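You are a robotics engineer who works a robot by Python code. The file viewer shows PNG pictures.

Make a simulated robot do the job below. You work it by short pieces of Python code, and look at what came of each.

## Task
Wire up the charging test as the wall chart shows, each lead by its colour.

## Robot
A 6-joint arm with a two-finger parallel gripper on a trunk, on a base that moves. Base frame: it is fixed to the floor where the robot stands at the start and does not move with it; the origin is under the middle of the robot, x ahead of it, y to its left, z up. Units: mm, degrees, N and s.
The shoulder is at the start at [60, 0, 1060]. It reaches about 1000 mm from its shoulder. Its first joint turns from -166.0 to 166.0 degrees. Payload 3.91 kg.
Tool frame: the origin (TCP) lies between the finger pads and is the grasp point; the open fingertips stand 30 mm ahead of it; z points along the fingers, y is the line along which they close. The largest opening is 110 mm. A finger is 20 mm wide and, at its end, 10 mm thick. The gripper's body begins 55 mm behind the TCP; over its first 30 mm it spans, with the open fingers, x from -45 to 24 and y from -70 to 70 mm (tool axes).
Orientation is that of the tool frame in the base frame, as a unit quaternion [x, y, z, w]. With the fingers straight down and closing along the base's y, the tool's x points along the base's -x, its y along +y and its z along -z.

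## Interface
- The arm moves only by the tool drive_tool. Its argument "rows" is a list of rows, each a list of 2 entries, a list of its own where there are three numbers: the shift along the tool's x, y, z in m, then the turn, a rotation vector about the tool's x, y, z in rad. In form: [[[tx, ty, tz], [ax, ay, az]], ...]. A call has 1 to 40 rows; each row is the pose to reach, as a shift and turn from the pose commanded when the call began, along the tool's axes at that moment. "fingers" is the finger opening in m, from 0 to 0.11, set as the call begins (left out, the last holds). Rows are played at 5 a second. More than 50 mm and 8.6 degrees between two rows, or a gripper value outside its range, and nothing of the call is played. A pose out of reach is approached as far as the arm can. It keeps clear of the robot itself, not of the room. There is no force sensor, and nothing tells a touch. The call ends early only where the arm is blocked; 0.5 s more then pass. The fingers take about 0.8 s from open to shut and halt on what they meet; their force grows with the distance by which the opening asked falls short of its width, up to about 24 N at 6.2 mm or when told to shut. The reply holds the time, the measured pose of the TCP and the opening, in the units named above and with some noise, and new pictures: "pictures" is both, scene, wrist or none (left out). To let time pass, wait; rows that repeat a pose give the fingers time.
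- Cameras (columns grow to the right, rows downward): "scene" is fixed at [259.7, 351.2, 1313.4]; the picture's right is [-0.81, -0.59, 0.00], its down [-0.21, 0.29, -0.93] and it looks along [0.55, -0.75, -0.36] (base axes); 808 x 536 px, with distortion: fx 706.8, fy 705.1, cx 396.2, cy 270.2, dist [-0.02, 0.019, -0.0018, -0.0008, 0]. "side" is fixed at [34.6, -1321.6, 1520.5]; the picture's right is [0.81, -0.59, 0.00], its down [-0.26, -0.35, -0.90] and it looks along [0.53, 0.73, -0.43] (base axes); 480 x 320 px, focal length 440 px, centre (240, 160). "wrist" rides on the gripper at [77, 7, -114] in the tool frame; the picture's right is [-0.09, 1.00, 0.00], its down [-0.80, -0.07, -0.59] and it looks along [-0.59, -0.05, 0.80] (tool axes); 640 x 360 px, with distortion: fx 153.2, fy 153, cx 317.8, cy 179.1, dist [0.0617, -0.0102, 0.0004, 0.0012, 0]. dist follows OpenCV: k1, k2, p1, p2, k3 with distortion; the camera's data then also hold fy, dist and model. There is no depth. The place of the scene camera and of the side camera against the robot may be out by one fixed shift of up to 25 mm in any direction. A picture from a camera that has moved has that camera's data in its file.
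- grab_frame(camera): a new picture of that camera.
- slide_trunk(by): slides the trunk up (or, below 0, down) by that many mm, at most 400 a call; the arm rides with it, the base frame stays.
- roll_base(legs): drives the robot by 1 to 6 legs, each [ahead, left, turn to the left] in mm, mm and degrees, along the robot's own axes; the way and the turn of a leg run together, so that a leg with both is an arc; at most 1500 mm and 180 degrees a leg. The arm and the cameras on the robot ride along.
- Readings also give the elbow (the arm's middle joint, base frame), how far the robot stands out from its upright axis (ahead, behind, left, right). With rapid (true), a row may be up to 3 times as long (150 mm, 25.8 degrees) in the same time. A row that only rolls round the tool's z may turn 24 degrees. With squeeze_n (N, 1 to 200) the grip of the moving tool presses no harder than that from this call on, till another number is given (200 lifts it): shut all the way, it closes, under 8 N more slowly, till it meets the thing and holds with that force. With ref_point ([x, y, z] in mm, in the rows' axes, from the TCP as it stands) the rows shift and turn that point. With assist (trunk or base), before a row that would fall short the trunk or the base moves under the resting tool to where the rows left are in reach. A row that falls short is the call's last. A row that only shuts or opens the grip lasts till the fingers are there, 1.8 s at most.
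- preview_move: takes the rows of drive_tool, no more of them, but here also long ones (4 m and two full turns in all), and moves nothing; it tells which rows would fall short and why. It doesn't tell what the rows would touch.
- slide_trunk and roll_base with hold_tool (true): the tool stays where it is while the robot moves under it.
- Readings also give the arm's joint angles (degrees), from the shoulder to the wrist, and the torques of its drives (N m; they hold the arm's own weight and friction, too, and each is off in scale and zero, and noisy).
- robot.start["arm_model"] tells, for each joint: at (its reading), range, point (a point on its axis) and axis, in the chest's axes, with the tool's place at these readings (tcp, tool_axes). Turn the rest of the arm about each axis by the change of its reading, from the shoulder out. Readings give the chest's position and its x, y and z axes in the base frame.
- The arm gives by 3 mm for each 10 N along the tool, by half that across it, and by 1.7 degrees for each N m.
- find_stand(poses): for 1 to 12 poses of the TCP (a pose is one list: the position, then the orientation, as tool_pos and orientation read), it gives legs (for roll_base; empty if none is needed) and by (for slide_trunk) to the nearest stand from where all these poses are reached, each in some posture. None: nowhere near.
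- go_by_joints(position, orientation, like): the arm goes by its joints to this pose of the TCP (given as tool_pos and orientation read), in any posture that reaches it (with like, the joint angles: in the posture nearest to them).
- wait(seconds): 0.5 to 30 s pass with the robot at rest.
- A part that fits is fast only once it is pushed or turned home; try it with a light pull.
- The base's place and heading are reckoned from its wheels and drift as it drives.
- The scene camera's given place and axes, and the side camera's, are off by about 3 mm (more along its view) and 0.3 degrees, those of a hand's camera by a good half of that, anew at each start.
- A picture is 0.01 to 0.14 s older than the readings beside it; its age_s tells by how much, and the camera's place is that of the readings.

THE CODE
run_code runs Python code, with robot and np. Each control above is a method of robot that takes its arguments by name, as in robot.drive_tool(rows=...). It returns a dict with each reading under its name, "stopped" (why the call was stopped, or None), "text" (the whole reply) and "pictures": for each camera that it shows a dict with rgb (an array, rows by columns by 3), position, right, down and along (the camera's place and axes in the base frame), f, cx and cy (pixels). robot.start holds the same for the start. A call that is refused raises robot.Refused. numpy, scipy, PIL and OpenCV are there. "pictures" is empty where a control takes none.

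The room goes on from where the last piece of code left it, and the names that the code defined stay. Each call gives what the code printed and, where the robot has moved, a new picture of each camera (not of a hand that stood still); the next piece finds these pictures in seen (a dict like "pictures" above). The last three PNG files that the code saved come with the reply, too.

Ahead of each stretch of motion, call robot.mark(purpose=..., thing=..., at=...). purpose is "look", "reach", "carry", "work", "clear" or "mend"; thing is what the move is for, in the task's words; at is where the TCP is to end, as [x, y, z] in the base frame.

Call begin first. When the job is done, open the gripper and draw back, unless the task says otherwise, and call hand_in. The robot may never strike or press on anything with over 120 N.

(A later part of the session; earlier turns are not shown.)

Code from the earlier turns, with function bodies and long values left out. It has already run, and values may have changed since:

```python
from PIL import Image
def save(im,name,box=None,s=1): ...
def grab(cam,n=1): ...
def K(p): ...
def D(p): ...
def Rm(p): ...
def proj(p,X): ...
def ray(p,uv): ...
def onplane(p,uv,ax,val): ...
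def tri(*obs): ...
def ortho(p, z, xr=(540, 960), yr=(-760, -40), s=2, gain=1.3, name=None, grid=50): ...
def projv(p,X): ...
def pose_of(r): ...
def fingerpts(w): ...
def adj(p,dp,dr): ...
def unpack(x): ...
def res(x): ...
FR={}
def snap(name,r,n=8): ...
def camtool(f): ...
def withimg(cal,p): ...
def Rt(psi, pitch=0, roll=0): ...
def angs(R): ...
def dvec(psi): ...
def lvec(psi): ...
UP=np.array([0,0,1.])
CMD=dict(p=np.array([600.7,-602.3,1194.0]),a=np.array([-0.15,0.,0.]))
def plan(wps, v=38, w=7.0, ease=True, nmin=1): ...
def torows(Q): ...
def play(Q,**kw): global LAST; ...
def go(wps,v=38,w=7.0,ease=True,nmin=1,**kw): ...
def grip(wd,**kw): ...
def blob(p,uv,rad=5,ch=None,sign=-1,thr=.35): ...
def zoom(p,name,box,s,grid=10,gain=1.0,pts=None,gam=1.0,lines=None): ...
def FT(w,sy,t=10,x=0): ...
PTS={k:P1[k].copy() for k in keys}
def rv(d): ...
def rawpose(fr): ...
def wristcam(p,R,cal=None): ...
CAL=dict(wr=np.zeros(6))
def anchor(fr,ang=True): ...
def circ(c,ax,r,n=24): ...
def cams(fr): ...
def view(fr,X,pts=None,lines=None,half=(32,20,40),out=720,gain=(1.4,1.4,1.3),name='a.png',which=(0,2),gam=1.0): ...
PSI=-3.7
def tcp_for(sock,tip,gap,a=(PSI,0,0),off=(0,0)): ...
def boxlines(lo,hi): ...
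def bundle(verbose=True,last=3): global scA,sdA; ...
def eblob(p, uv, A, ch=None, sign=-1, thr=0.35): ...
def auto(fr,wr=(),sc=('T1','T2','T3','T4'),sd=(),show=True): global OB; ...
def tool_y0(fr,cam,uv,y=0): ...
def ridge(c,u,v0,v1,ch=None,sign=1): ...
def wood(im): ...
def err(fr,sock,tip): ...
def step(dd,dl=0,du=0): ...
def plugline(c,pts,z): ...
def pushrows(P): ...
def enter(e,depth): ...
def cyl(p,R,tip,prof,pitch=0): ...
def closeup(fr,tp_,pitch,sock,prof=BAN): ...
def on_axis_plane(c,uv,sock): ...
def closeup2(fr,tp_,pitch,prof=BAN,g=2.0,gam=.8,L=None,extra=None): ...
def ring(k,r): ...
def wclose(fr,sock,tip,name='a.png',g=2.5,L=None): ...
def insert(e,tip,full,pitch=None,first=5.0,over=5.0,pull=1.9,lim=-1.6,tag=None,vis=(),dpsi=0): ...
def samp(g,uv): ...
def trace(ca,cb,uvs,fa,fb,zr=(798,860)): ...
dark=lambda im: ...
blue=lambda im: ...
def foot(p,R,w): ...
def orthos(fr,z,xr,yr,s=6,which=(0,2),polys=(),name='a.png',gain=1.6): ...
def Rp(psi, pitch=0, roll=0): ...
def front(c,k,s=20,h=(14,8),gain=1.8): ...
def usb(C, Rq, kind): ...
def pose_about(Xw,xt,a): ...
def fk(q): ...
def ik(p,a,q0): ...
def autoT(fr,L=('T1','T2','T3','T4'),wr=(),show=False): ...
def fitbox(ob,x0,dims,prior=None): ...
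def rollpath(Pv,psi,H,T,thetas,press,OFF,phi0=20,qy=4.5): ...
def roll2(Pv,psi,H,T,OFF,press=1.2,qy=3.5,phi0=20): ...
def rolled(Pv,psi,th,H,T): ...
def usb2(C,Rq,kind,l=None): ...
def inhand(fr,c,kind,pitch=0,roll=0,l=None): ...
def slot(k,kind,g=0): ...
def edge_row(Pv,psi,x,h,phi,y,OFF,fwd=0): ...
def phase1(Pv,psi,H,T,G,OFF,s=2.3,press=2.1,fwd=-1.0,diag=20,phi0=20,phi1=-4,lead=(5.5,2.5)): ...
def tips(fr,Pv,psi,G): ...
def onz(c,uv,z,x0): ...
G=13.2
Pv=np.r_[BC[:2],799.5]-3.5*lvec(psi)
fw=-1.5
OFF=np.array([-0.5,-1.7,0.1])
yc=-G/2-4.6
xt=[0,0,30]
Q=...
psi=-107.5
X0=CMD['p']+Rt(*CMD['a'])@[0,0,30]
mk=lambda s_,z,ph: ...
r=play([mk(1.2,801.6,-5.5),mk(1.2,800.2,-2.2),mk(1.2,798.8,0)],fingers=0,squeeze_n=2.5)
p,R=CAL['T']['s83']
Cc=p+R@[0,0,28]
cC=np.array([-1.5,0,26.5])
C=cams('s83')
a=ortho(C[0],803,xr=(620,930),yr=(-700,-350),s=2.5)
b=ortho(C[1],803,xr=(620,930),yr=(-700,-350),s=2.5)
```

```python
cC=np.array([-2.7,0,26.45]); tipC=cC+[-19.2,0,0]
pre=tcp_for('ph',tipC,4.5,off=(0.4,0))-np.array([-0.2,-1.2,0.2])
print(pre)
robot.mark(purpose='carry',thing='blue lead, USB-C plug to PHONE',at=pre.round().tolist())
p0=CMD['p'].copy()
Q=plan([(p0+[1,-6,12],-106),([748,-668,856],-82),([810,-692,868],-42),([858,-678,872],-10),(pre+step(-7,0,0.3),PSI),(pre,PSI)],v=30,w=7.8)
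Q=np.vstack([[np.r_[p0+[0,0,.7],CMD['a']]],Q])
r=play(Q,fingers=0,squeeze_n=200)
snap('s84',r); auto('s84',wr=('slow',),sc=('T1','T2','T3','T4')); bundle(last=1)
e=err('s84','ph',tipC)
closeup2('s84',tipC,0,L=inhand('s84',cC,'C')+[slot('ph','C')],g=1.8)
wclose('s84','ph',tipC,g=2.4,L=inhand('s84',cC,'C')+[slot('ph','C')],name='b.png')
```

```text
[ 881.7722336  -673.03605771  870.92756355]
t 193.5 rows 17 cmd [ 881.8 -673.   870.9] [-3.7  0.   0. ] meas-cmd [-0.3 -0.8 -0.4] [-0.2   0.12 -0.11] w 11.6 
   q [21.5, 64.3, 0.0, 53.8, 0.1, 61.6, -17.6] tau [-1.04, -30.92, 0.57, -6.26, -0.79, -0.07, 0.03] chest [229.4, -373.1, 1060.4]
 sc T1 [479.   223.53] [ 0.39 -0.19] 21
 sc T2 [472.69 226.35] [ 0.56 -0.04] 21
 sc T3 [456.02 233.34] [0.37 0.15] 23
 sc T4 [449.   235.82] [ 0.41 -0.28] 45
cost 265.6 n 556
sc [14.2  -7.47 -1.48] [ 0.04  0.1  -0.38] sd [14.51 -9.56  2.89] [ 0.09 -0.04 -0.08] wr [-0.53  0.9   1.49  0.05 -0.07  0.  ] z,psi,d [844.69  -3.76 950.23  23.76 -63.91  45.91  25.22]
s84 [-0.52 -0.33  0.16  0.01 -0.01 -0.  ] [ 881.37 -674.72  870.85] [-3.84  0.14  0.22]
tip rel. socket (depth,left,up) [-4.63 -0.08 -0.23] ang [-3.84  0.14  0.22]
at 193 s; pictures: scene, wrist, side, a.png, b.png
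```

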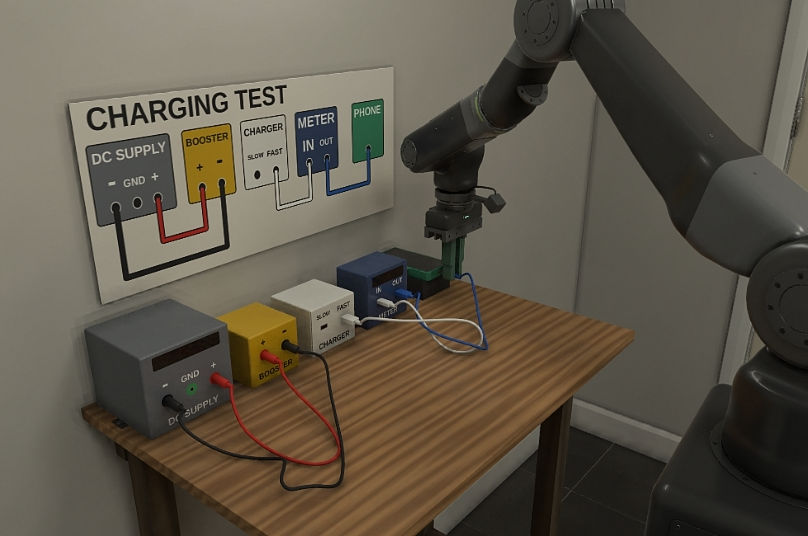

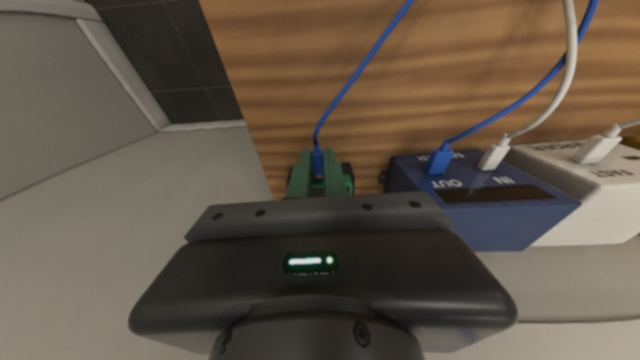

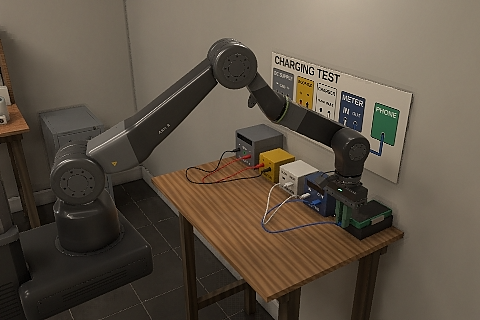

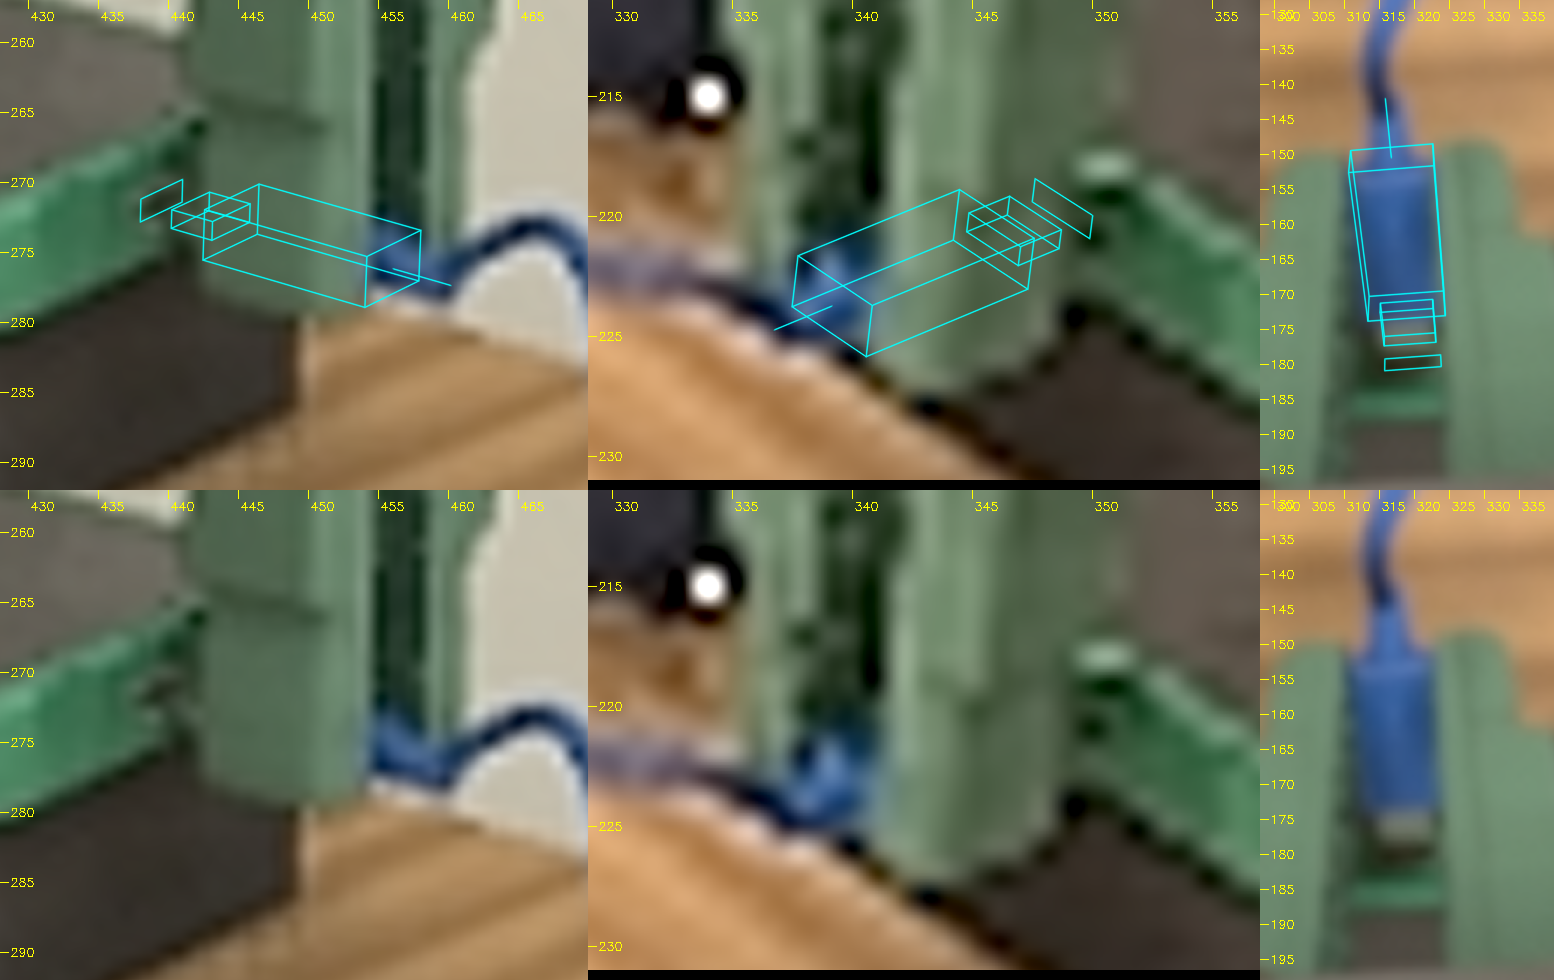

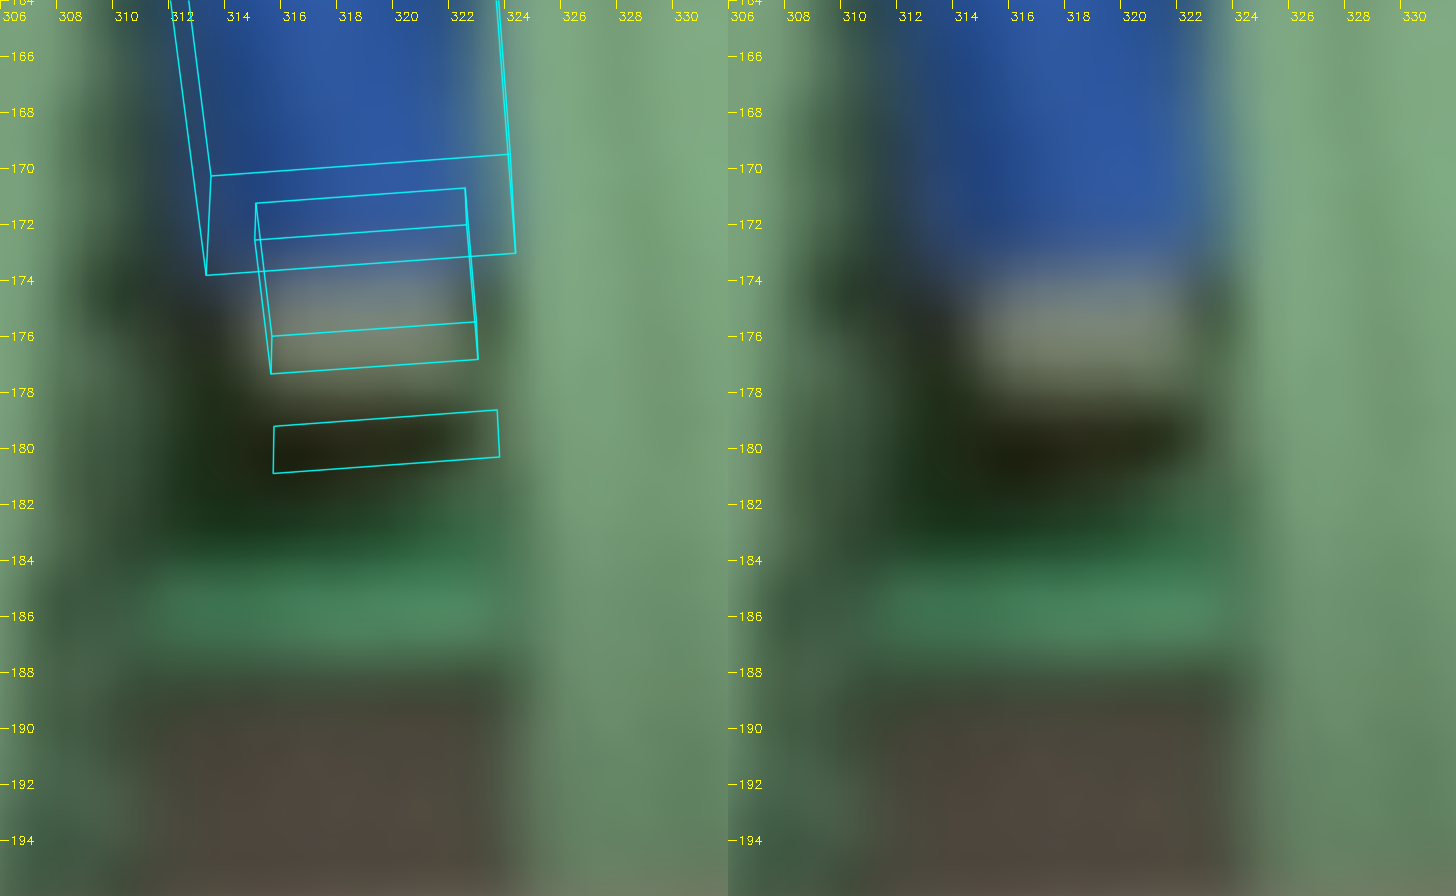

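```python
cC=np.array([-3.3,0,26.45]); tipC=cC+[-19.2,0,0]
e=err('s84','ph',tipC)
robot.mark(purpose='work',thing='blue lead, USB-C plug into PHONE',at=tcp_for('ph',tipC,-6.5).round().tolist())
P,ok=insert(e-np.array([0,0.25,-0.05]),tipC,6.5,first=4.0,over=5.0,lim=-2.0)
snap('s85',LAST); auto('s85',wr=(),sc=('T1','T2','T3','T4'),show=False); bundle(last=1)
e=err('s85','ph',tipC)
closeup2('s85',tipC,0,L=inhand('s85',cC,'C')+[slot('ph','C')],g=1.8)
```

```text
tip rel. socket (depth,left,up) [-4.03 -0.08 -0.23] ang [-3.84  0.14  0.22]
t 194.6 rows 4 cmd [ 889.8 -673.2  871.1] [-3.7  0.   0. ] meas-cmd [-2.4 -2.3 -0.5] [-0.2  -0.11 -0.  ] w 11.6 
   q [21.2, 65.2, 0.0, 51.9, 0.0, 63.0, -17.2] tau [-3.13, -30.83, -0.17, -9.26, -0.52, -1.44, 0.08] chest [228.7, -373.5, 1059.7]
t 195.5 rows 3 cmd [ 897.3 -673.7  871.1] [-3.7  0.   0. ] meas-cmd [-5.1  0.5 -0.4] [-0.31 -0.69 -0.02] w 11.6 
   q [21.0, 66.0, 0.0, 50.1, -0.2, 64.4, -17.0] tau [-4.78, -32.38, -0.1, -11.9, -0.04, -3.1, 0.01] chest [227.6, -372.8, 1058.9]
cost 269.5 n 560
sc [14.15 -7.62 -1.38] [ 0.05  0.1  -0.37] sd [14.59 -9.54  2.85] [ 0.09 -0.04 -0.08] wr [-0.51  0.89  1.5   0.05 -0.07  0.  ] z,psi,d [844.68  -3.76 950.2   23.8  -63.92  45.9   25.22]
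s85 [-0.6  -0.66  0.9  -0.03 -0.01  0.03] [ 891.77 -674.52  871.58] [-3.89 -0.74  0.14]
tip rel. socket (depth,left,up) [5.95 0.66 0.18] ang [-3.89 -0.74  0.14]
at 196 s; pictures: scene, wrist, side, a.png
```

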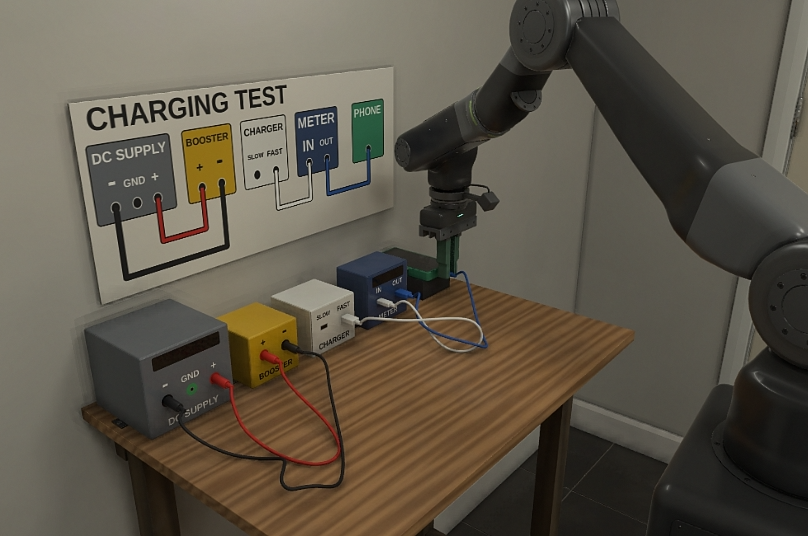

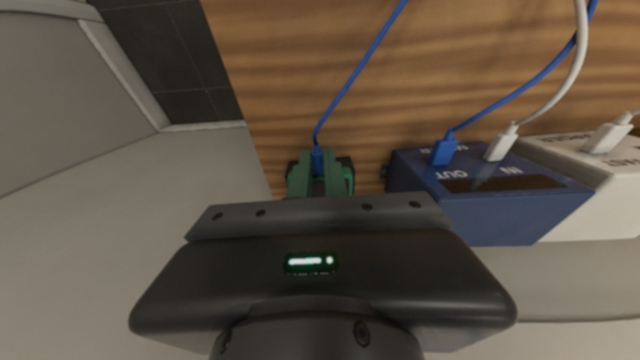

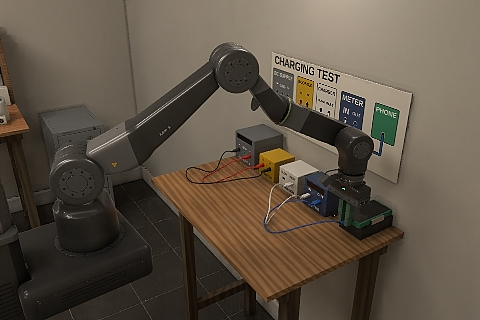

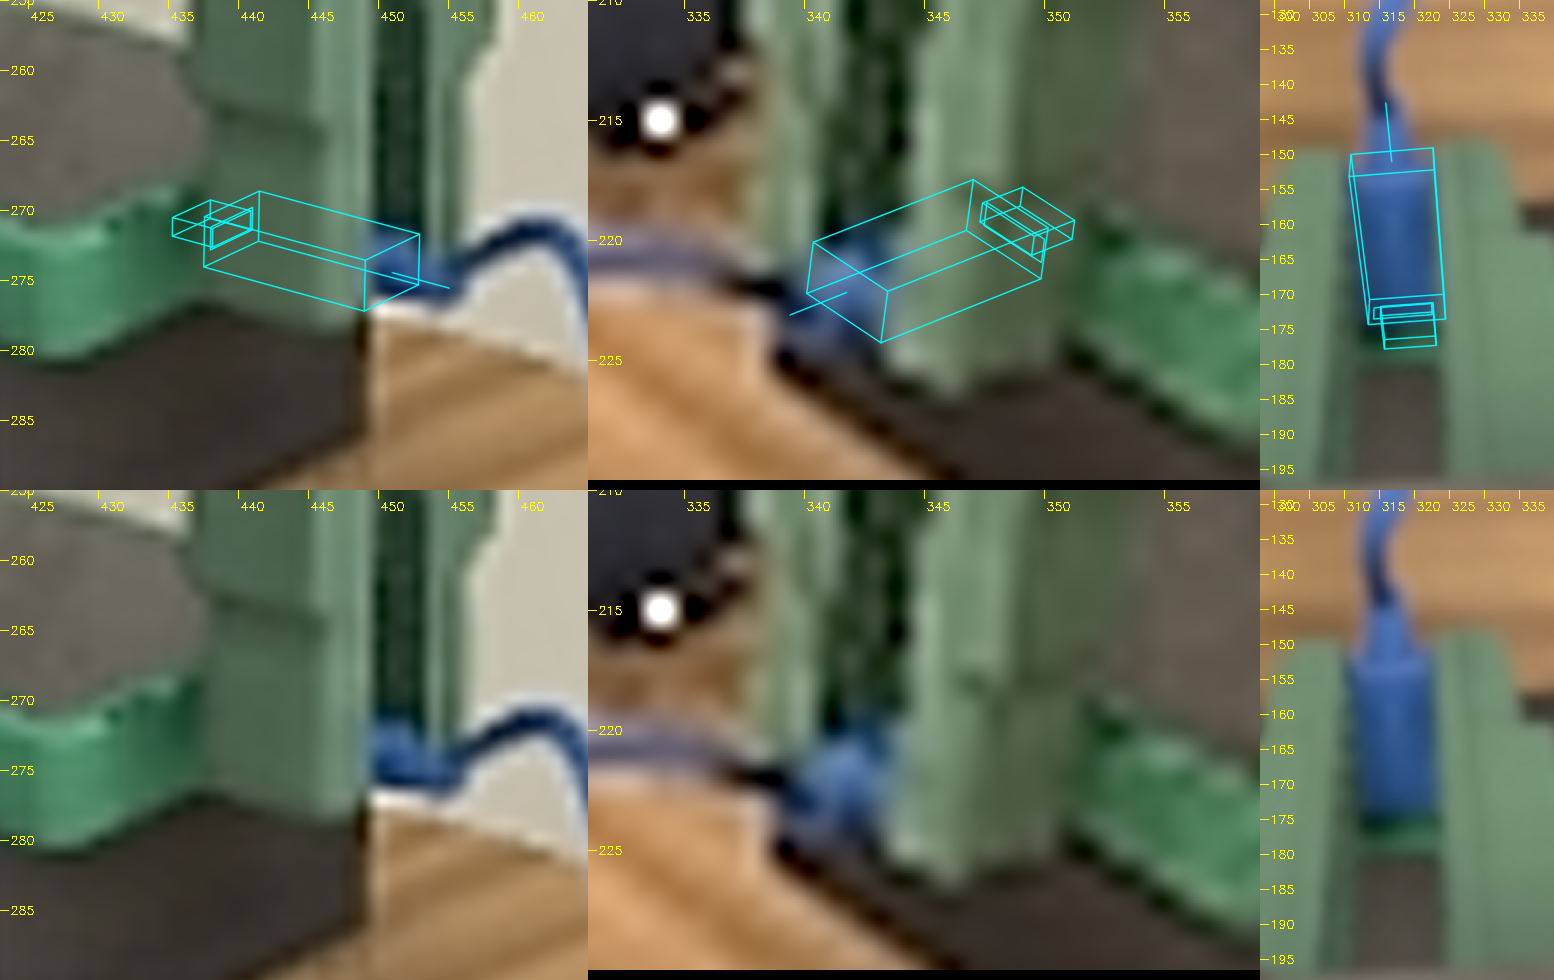

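```python
for fr,sock in (('s61','in'),('s62','in'),('s63','in'),('s83','ph'),('s84','ph'),('s85','ph')):
    c2=cams(fr)[2]; im=c2['f32'] if 'f32' in c2 else c2['rgb'].astype(float)
    print(fr,'B',np.round(im[168:181,317:321,2].mean(1)).astype(int),'B-G',np.round((im[168:181,317:321,2]-im[168:181,317:321,1]).mean(1)).astype(int),'face edge v',projv(c2,PTS[sock]+3.5*UP)[0].round(2))
robot.mark(purpose='work',thing='blue lead, USB-C plug (light pull)',at=P(4.6)[:3].round().tolist())
r=play([P(7.6),P(4.6)])
snap('s86',LAST); auto('s86',wr=(),sc=('T1','T2','T3','T4'),show=False); bundle(last=1)
e=err('s86','ph',tipC)
c2=cams('s86')[2]; im=c2['f32'] if 'f32' in c2 else c2['rgb'].astype(float)
print('s86 G',np.round(im[172:184,317:321,1].mean(1)).astype(int)); c2=cams('s85')[2]; im=c2['f32'] if 'f32' in c2 else c2['rgb'].astype(float); print('s85 G',np.round(im[172:184,317:321,1].mean(1)).astype(int))
```

```text
s61 B [95 97 98 91 81 74 70 63 54 48 46 45 45] B-G [-12 -12 -12 -12 -12 -12 -14 -17 -21 -23 -24 -24 -24] face edge v [-1.31506348e+27  2.19025047e+27]
s62 B [73 70 64 48 27 14 14 14 13 11 10 13 14] B-G [-6 -5 -4 -2  0  2  2  1  0 -2 -3 -2 -1] face edge v [319.98 179.68]
s63 B [70 65 56 40 23 19 21 22 23 25 30 34 38] B-G [-3 -3 -2  0  2  3  3  3  3  2  1  0  0] face edge v [318.31 171.45]
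s83 B [70 73 76 77 76 76 76 73 67 61 55 51 49] B-G [ 27  28  30  30  27  20  10  -1  -8 -14 -18 -22 -24] face edge v [621.88 161.94]
s84 B [66 65 65 64 61 58 55 52 47 39 28 16  9] B-G [30 30 29 28 25 18  8 -1 -7 -9 -8 -8 -7] face edge v [319.81 181.62]
s85 B [65 63 61 58 53 44 34 25 22 25 29 28 23] B-G [ 29  29  28  26  23  16   7  -1  -8 -11 -13 -12  -9] face edge v [318.33 174.16]
t 196.3 rows 2 cmd [ 890.4 -673.3  871.1] [-3.7  0.   0. ] meas-cmd [ 1.4  0.1 -0.7] [-0.2   0.23 -0.11] w 11.6 
   q [21.1, 65.3, 0.0, 51.5, -0.1, 62.8, -17.1] tau [-2.29, -30.97, 0.13, -5.92, -0.23, -0.04, -0.06] chest [230.8, -373.2, 1060.0]
cost 276.3 n 564
sc [14.1  -7.74 -1.36] [ 0.05  0.11 -0.37] sd [14.67 -9.53  2.81] [ 0.09 -0.04 -0.08] wr [-0.48  0.88  1.51  0.05 -0.07 -0.  ] z,psi,d [844.67  -3.75 950.17  23.84 -63.92  45.9   25.22]
s86 [-0.65 -0.61  0.56  0.02 -0.01  0.01] [ 891.2  -674.13  871.4 ] [-3.76  0.14  0.02]
tip rel. socket (depth,left,up) [5.76 0.94 0.34] ang [-3.76  0.14  0.02]
s86 G [29 27 25 25 29 35 41 41 34 27 25 26]
s85 G [30 28 26 26 30 37 42 40 32 27 26 26]
at 196 s; pictures: scene, wrist, side
```

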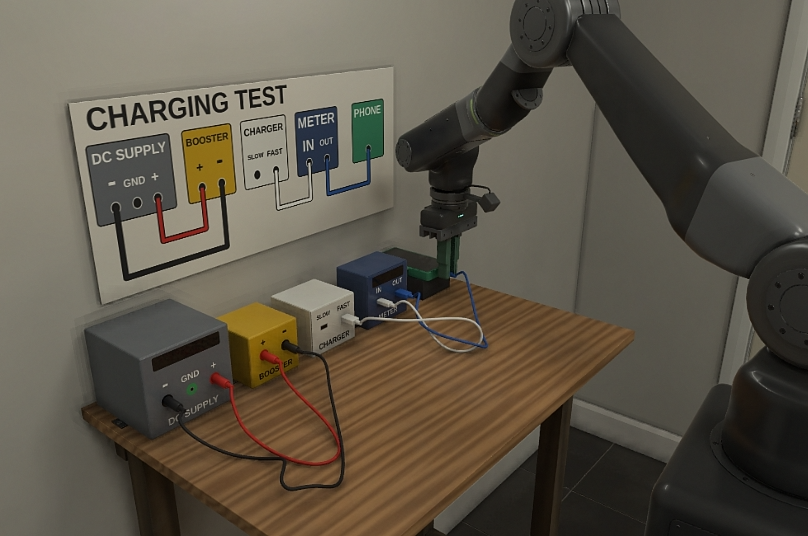

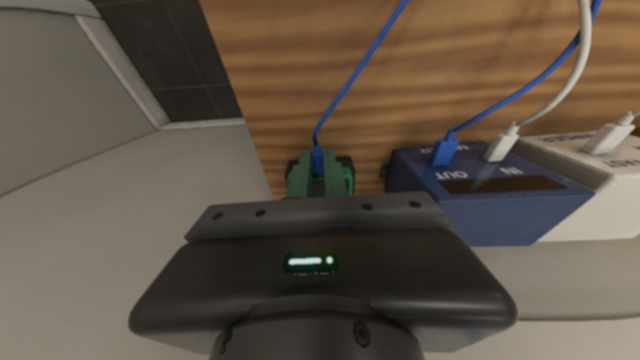

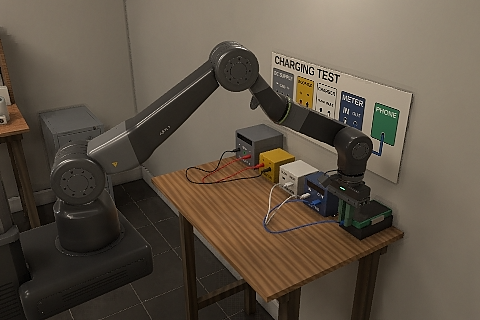

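```python
robot.mark(purpose='work',thing='blue lead, USB-C plug (light pull)',at=P(3.7)[:3].round().tolist())
r=play([P(3.7)])
snap('s87',LAST)
c2=FR['s87']['wr']; im=c2['f32'] if 'f32' in c2 else c2['rgb'].astype(float)
print('s87 G',np.round(im[172:184,317:321,1].mean(1)).astype(int),'B-G',np.round((im[168:181,317:321,2]-im[168:181,317:321,1]).mean(1)).astype(int))
```

```text
t 196.6 rows 1 cmd [ 889.5 -673.2  871.1] [-3.7  0.   0. ] meas-cmd [ 2.2  0.1 -0.8] [-0.2   0.47 -0.21] w 11.6 
   q [21.1, 65.2, 0.0, 51.8, 0.0, 62.4, -17.1] tau [-1.32, -29.63, 0.06, -4.6, -0.27, 1.16, -0.01] chest [231.2, -373.3, 1060.0]
s87 G [30 27 25 25 29 35 41 42 35 28 26 26] B-G [ 29  28  28  26  23  17   8  -1  -8 -11 -13 -12 -10]
at 197 s; pictures: scene, wrist, side
```

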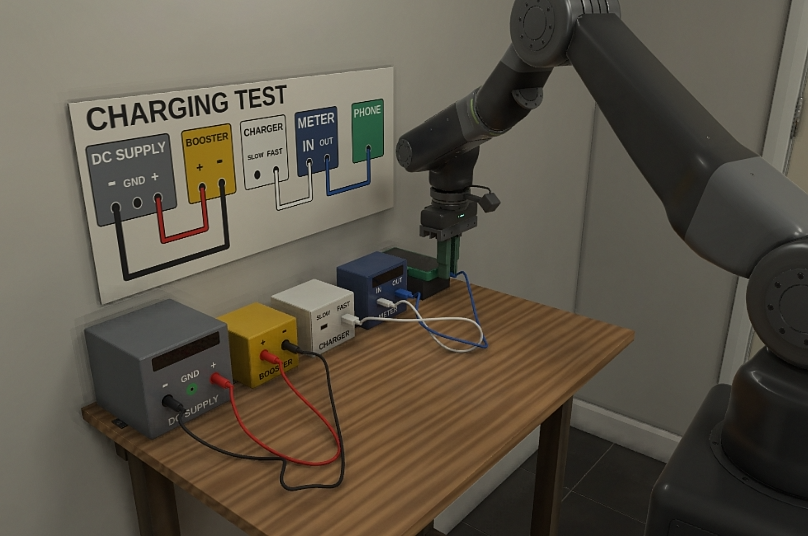

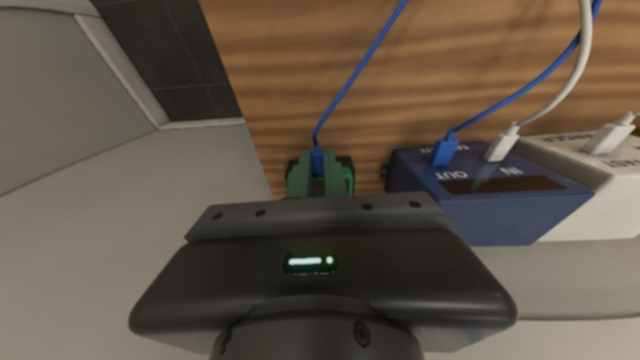

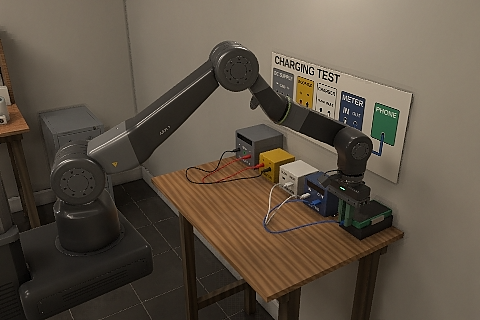

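```python
p0=P(5.5)[:3]; end=np.array([790,-660,1010.])
robot.mark(purpose='clear',thing='blue lead, USB-C plug',at=end.tolist())
r=play([P(5.5),P(5.5)],fingers=0.030)
r=go([(p0+[-2,0,24],PSI),([860,-670,950],PSI),(end,PSI)],v=38)
snap('s88',r)
c0,c1,c2,p,R=cams('s88')
def plugw(k,kind):
    l=25.5
    return usb2(PTS[k]-l/2*dvec(PSI),Rp(PSI),kind,l=0.01)
L=plugw('fast','A')+plugw('in','C')+plugw('out','A')+plugw('ph','C')
a=zoom(c0,None,(330,255,470,335),10,10,1.7,lines=[projv(c0,l) for l in L]); Image.fromarray(a).save('a.png')
b=zoom(c0,None,(330,255,470,335),10,10,1.7); Image.fromarray(b).save('b.png')
c=zoom(c0,None,(150,325,310,430),9,10,1.7); Image.fromarray(c).save('c.png')
```

```text
t 197.5 rows 2 cmd [ 891.3 -673.3  871.1] [-3.7  0.   0. ] meas-cmd [-1.1  0.6 -0.8] [-0.2  -0.23 -0.01] w 30.3 
   q [21.0, 65.5, 0.0, 51.2, -0.1, 63.4, -17.0] tau [0.03, -30.21, 0.16, -6.85, -0.76, 0.04, 0.01] chest [230.6, -372.9, 1060.0]
t 199.4 rows 7 cmd [ 790. -660. 1010.] [-3.7  0.   0. ] meas-cmd [-0.3 -0.7 -1.8] [-0.31  0.   -0.11] w 30.3 
   q [23.5, 44.1, 0.0, 69.3, -0.1, 66.5, -19.4] tau [-0.93, -24.64, 0.7, -6.7, -0.92, 0.07, 0.03] chest [228.7, -373.5, 1060.2]
at 199 s; pictures: scene, wrist, side, a.png, b.png, c.png
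```

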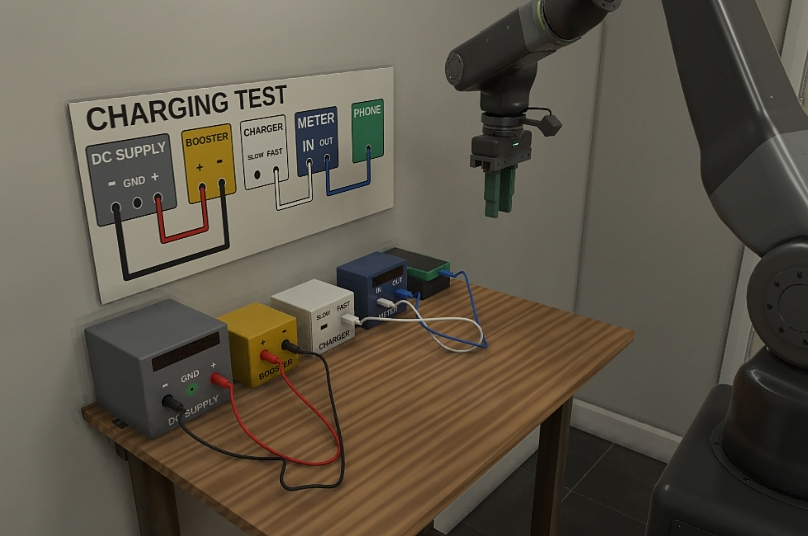

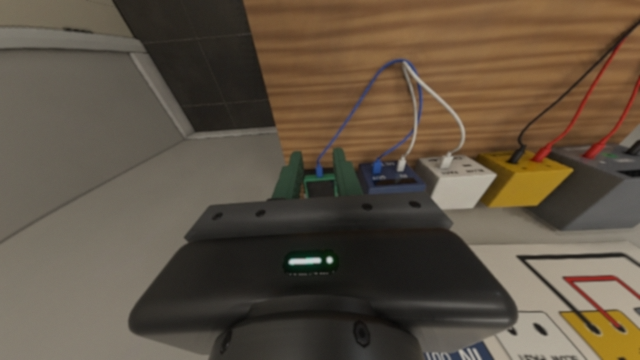

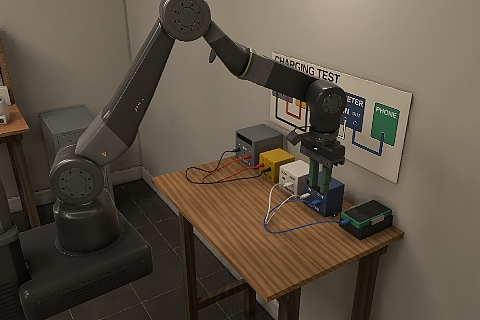

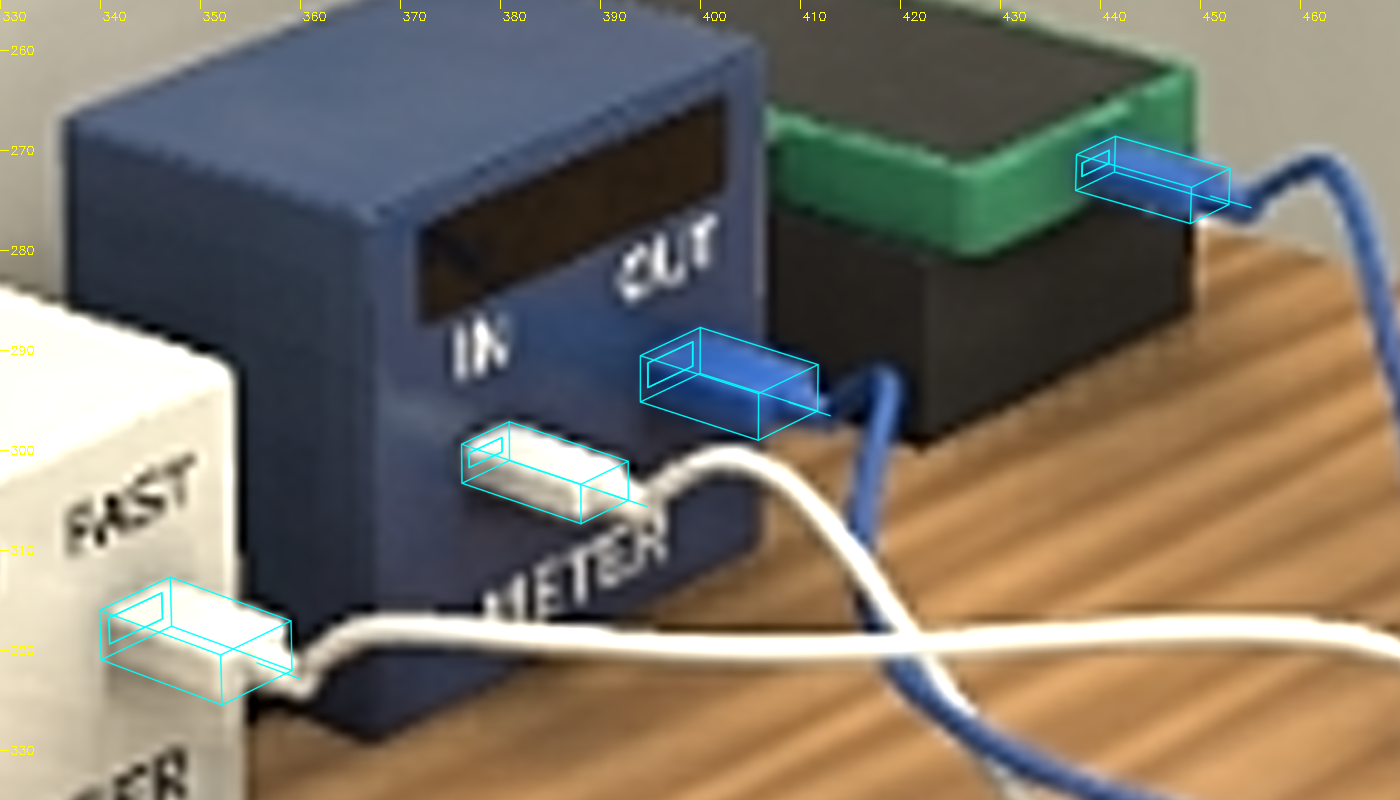

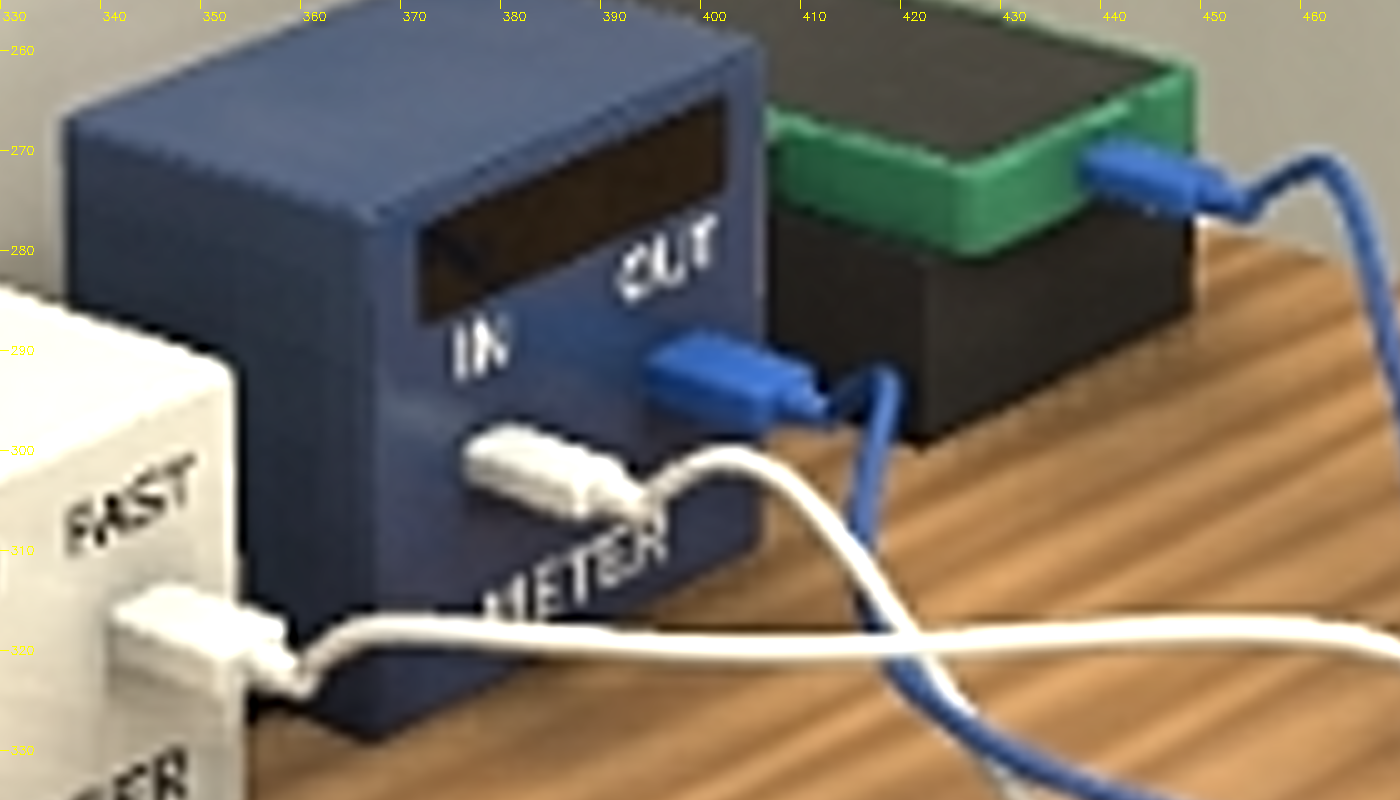

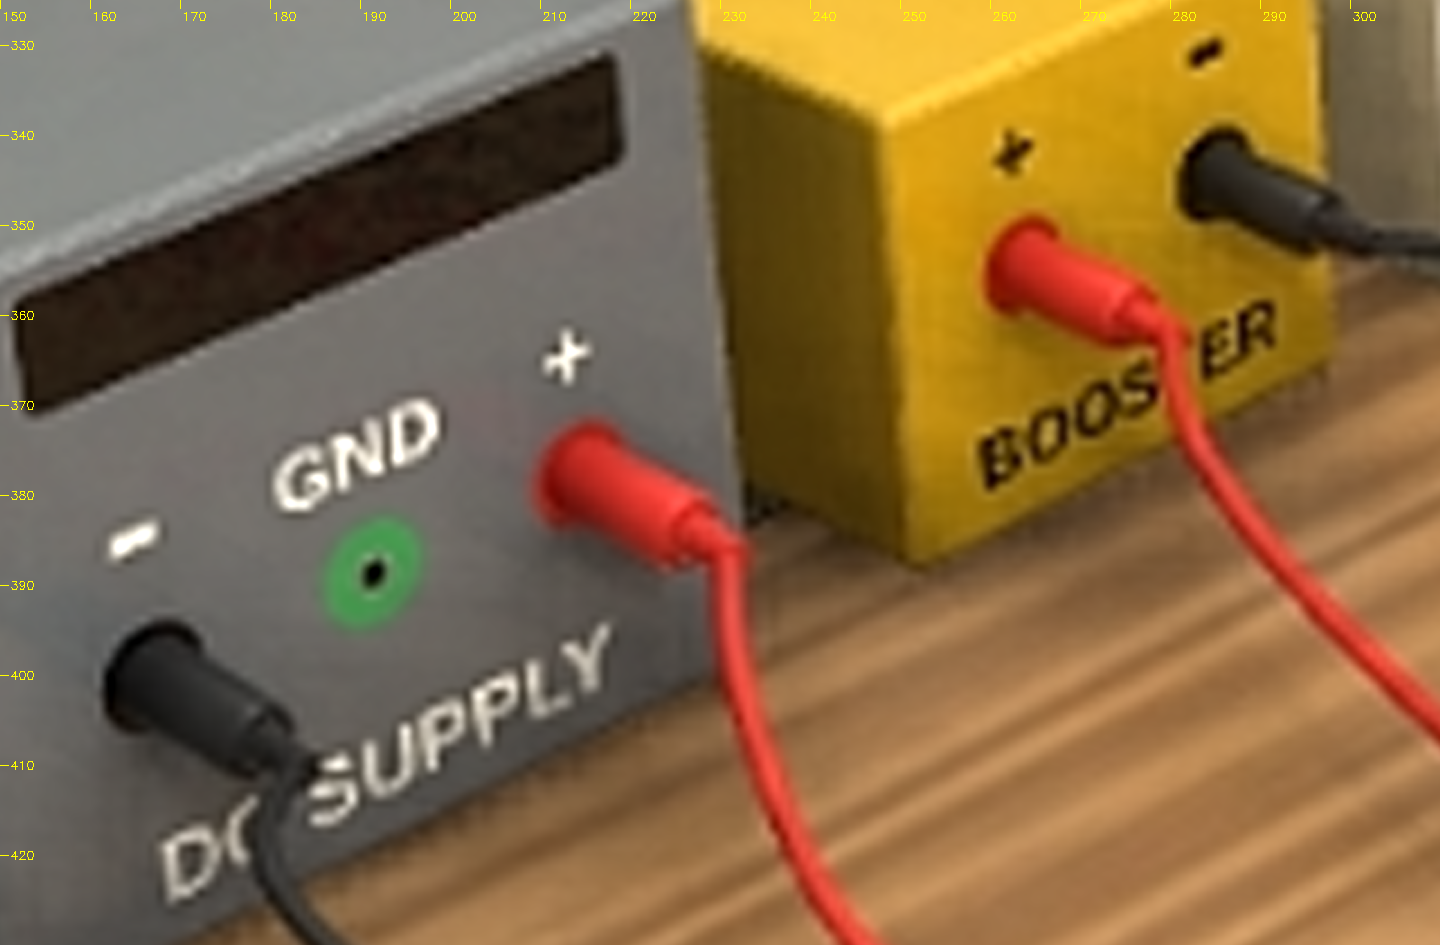

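Request:
hand_in()

```text
Handed in.
```

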